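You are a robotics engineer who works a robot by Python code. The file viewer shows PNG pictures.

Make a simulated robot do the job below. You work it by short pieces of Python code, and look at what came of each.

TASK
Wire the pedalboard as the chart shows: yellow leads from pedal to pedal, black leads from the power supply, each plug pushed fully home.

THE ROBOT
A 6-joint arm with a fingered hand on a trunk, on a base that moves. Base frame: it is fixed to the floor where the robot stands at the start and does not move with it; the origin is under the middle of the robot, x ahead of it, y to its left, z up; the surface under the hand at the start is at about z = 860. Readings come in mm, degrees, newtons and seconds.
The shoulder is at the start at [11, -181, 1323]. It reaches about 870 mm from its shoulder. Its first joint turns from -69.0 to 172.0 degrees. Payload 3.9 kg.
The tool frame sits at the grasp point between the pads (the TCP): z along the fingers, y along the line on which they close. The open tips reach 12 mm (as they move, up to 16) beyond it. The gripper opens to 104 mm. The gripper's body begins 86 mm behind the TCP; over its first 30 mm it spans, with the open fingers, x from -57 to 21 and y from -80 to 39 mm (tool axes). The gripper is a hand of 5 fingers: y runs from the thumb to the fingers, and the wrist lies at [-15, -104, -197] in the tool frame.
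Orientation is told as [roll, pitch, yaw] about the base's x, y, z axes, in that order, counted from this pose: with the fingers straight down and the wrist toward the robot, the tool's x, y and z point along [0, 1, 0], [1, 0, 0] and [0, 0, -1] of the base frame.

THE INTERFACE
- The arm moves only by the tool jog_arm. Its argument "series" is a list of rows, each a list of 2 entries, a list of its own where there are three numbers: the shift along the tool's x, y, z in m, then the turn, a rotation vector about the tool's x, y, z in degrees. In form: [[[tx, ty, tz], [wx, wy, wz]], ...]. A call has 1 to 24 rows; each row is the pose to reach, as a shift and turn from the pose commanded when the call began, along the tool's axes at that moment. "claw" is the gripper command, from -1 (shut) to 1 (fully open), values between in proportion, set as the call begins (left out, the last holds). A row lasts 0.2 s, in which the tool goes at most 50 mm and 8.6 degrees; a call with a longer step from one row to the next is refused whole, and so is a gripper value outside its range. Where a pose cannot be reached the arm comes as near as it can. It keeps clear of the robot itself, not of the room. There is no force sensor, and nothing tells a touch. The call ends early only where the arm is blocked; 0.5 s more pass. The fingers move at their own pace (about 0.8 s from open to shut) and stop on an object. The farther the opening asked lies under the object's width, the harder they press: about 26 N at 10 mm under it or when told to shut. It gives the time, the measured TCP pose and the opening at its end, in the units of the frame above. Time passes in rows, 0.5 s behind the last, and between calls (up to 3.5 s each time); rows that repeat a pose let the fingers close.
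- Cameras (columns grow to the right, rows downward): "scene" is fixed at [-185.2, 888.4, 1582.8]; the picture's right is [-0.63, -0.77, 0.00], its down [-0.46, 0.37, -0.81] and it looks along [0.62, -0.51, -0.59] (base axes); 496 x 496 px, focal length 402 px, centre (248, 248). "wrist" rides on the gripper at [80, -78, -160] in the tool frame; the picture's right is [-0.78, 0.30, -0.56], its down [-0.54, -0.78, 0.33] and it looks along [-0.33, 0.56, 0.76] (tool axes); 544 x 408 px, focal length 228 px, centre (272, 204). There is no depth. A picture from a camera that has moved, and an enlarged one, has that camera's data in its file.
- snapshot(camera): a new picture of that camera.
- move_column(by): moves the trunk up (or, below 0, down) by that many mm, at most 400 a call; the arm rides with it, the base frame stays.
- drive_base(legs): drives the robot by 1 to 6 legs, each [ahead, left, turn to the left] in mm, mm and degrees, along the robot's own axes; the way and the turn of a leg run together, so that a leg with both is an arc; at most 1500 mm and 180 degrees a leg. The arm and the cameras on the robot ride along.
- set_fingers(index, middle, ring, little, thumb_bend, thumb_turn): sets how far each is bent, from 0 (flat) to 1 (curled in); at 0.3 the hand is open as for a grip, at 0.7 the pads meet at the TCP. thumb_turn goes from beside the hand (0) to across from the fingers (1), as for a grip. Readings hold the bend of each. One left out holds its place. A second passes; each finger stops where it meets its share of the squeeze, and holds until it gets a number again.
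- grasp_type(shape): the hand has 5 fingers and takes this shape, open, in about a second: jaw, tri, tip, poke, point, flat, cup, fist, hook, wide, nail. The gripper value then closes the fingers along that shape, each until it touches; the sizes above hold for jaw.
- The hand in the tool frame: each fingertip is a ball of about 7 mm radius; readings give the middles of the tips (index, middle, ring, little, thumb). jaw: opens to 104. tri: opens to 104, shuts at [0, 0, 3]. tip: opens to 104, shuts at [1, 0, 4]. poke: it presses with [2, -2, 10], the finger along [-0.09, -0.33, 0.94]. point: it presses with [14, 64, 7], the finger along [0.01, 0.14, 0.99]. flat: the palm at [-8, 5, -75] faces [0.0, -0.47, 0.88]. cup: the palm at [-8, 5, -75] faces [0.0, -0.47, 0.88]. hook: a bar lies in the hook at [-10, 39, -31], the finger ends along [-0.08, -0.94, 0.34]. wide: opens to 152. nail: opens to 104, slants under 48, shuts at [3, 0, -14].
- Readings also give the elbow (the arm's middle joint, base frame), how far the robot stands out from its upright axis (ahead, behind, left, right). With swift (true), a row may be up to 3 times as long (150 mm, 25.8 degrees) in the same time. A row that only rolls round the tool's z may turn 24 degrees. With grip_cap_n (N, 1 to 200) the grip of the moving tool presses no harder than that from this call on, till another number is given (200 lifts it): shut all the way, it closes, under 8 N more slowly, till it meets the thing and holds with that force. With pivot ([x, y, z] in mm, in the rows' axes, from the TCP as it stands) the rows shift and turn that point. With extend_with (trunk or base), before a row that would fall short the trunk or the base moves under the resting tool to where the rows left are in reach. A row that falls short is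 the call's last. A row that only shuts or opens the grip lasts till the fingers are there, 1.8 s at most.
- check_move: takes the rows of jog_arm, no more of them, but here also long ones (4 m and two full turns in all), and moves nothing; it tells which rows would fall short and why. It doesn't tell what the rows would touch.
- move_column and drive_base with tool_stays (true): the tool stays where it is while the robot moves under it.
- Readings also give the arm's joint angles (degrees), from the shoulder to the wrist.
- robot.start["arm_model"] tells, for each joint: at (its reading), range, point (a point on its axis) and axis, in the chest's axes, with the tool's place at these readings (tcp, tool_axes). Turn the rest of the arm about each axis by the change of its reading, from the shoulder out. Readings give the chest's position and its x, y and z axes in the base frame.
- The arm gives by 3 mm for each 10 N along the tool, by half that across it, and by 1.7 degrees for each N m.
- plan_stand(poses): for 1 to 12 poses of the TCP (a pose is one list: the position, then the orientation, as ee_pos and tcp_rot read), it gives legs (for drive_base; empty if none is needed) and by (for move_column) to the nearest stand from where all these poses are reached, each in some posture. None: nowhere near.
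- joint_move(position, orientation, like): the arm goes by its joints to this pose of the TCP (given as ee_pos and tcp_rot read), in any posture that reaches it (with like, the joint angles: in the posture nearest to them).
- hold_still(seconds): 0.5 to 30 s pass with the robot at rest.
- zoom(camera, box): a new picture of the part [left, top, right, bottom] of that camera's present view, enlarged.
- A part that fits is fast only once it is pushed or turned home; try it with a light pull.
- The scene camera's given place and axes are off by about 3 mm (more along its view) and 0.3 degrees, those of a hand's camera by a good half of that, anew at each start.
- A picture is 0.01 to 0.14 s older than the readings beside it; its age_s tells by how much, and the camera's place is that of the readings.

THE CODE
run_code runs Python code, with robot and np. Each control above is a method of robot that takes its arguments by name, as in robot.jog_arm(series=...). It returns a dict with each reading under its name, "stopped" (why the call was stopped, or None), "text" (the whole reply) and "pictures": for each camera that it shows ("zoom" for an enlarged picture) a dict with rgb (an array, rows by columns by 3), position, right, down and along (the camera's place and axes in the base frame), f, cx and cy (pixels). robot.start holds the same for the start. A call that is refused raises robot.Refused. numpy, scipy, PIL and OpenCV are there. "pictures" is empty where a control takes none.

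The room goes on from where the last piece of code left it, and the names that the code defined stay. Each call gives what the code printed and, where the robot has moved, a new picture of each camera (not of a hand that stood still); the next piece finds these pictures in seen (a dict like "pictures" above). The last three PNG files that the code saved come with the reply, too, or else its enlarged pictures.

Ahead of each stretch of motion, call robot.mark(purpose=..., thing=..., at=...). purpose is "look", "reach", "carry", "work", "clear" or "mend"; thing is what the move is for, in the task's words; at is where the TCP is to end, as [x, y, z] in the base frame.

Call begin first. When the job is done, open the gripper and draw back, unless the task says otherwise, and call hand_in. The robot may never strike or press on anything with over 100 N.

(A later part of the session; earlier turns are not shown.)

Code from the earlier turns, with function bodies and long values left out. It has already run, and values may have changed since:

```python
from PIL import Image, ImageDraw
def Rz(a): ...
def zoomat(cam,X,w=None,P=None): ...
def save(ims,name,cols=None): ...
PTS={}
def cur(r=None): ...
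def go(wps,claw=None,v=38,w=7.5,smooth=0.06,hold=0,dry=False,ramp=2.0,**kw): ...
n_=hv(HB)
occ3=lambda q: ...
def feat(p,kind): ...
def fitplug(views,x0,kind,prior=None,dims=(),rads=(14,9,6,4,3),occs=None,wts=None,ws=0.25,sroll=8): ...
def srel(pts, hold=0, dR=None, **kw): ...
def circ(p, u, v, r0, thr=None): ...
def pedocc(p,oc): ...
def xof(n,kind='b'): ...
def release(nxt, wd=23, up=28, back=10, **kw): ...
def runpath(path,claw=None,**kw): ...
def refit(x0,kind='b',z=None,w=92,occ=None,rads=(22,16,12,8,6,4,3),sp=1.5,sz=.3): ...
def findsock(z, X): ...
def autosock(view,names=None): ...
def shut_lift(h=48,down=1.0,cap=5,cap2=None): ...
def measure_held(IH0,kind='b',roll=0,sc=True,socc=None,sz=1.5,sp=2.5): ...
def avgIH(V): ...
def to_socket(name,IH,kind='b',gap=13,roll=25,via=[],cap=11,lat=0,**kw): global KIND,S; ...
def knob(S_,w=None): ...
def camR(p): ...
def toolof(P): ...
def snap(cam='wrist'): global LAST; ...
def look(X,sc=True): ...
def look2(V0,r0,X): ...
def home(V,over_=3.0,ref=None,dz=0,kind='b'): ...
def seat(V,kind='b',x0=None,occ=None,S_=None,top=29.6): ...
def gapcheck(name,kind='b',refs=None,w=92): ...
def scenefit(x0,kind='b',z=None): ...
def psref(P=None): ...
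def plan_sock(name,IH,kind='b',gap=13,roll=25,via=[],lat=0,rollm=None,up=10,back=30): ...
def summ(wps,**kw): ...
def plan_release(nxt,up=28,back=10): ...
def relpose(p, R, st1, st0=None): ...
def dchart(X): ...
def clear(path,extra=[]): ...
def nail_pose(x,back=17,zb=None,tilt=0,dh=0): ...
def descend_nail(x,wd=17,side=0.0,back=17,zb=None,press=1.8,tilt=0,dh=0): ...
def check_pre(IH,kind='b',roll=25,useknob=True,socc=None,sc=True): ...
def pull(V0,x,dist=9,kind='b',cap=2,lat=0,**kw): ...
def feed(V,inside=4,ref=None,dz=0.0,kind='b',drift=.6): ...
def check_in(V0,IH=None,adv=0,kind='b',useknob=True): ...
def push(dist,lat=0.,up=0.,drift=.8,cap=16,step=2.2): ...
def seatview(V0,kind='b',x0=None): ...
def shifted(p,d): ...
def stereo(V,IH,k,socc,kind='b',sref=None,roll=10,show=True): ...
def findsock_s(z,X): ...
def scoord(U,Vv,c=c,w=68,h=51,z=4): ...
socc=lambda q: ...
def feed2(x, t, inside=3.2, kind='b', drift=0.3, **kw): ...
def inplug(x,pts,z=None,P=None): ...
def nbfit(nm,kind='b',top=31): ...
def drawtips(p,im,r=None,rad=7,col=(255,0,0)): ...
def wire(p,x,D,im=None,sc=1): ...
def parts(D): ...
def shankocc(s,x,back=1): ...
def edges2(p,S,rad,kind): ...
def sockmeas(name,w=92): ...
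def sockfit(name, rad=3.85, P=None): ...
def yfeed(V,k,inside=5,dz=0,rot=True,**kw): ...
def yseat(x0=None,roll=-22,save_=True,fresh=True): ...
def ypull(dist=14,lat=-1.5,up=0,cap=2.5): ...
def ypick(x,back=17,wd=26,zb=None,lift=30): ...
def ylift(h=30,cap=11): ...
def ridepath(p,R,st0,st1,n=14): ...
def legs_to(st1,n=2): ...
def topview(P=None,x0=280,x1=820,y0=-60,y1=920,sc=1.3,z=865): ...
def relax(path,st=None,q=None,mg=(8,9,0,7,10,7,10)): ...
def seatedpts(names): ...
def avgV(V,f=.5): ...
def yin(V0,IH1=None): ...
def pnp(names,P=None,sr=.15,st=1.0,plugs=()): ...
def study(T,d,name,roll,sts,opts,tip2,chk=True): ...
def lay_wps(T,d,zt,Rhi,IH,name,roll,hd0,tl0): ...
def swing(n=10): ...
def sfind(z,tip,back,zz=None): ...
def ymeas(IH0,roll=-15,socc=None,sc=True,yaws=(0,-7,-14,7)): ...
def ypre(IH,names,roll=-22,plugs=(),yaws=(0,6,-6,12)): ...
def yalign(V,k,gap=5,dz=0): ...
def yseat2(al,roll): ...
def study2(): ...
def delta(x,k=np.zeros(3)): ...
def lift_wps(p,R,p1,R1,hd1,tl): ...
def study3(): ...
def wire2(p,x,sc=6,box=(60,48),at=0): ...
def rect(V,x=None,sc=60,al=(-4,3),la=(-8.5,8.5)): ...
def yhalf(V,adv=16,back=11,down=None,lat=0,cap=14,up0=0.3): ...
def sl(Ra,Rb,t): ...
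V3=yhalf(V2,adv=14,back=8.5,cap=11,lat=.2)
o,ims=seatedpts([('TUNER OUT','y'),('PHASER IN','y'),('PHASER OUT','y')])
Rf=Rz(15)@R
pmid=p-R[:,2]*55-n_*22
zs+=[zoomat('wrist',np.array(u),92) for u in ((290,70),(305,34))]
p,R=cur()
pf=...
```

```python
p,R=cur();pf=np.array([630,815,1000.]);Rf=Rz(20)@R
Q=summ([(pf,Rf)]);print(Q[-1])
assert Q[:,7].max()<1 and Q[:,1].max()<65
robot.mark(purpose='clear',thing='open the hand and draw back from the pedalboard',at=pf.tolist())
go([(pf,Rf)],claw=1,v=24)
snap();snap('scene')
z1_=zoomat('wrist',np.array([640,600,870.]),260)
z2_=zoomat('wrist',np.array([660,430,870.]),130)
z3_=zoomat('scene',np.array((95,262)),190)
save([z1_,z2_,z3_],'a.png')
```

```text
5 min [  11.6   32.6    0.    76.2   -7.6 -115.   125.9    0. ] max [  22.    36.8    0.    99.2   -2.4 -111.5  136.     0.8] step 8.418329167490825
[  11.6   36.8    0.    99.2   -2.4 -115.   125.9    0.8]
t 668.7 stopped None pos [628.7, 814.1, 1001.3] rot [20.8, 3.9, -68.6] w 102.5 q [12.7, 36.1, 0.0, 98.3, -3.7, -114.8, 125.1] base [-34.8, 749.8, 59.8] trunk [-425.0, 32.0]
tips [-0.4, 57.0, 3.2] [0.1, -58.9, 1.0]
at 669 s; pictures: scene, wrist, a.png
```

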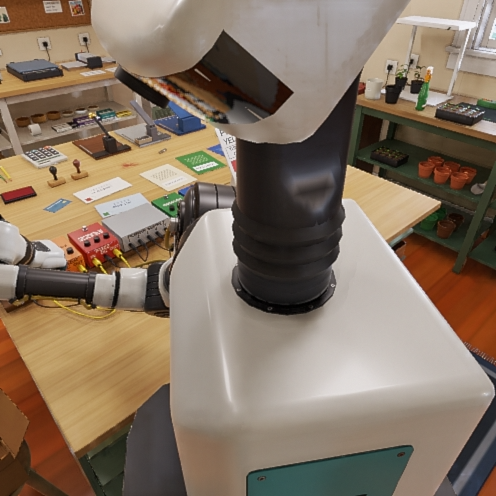

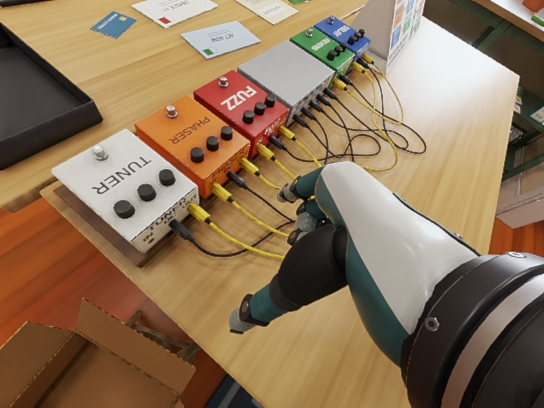

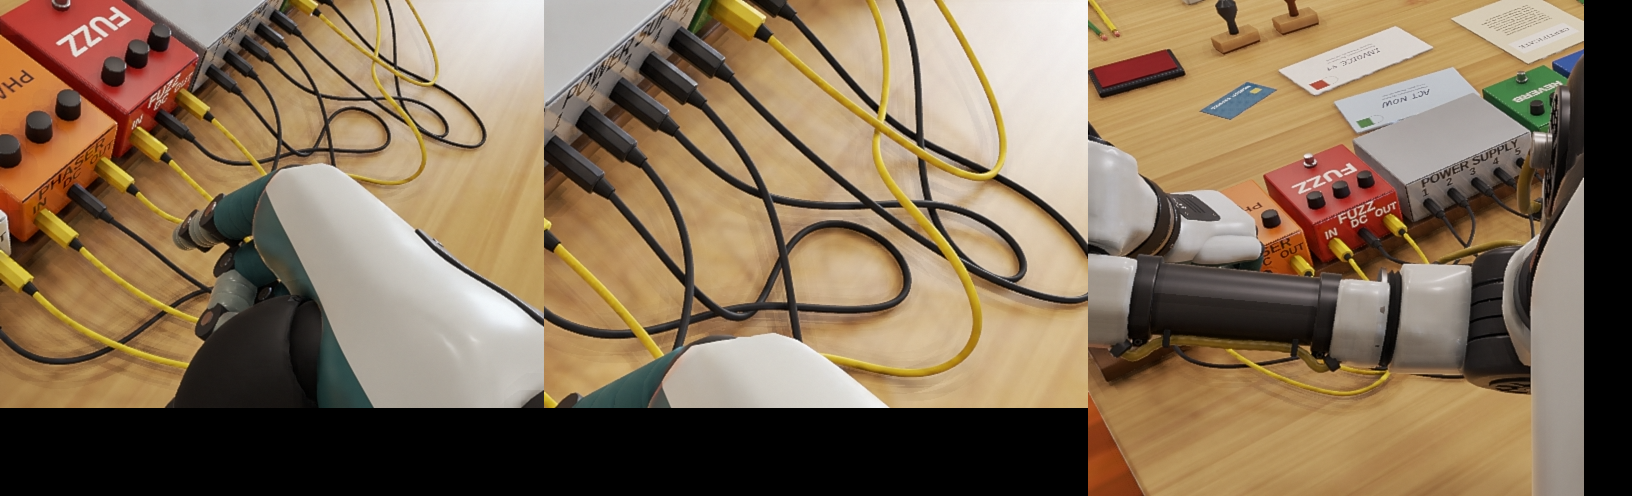

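```python
zs=[zoomat('wrist',(PTS[a]+PTS[b])/2-n_*15,92) for a,b in (('TUNER DC','PHASER IN'),('PHASER DC','FUZZ DC'),('1','5'),('REVERB IN','DELAY OUT'))]
save(zs,'a.png',cols=2)
s0=robot.start['pictures']['scene']['rgb']
Image.fromarray(np.hstack([s0,seen['scene']['rgb']])).save('b.png')
```

```text
at 669 s; pictures: a.png, b.png
```

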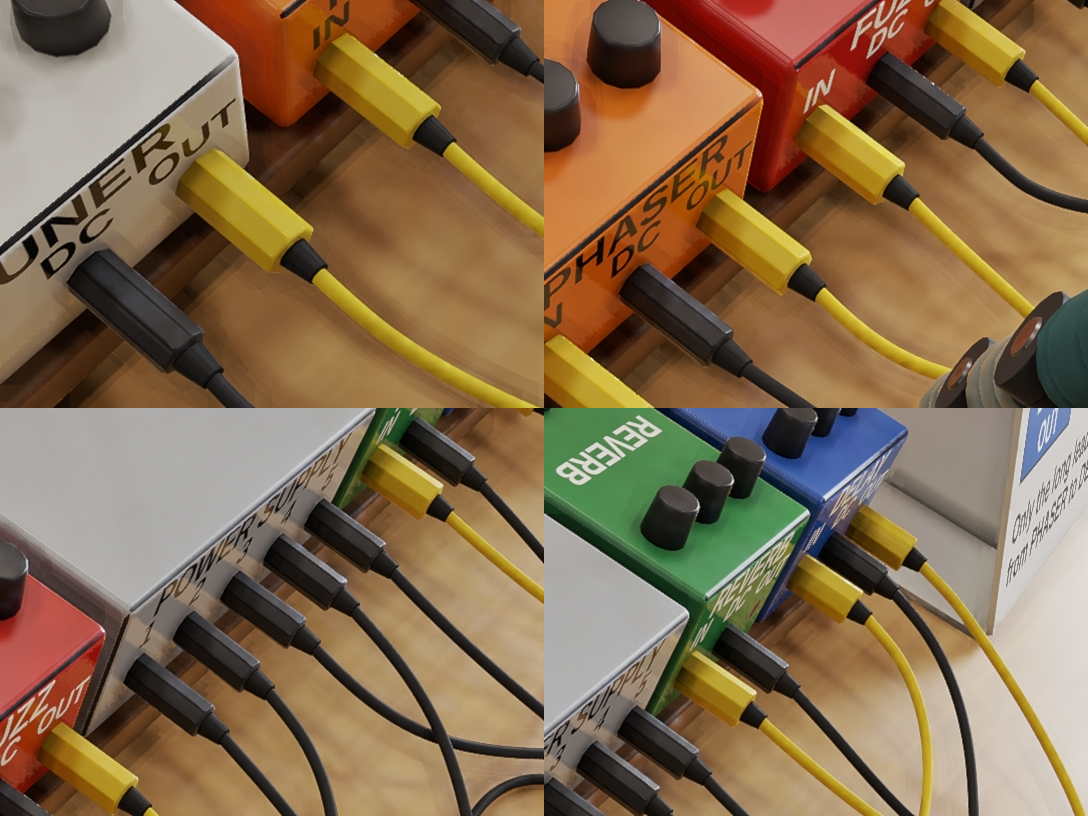

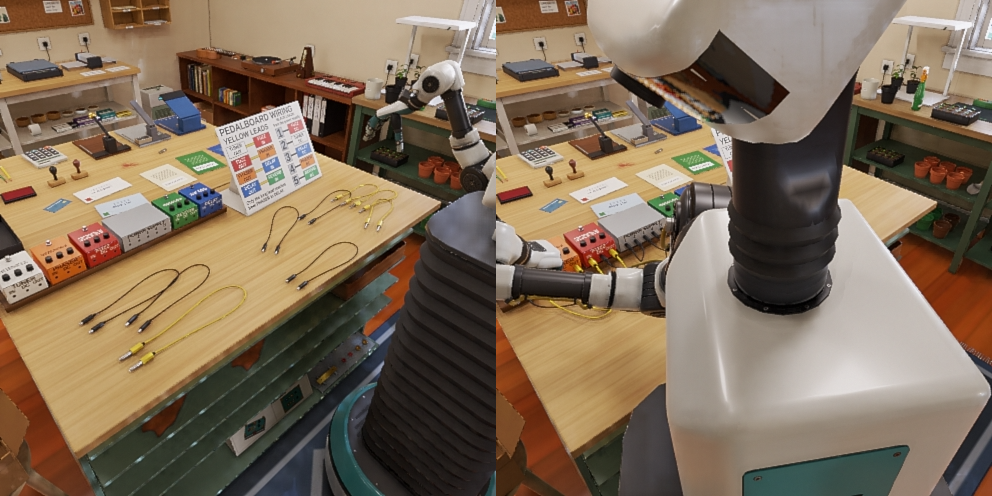

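Request:
hand_in()

```text
Handed in.
```

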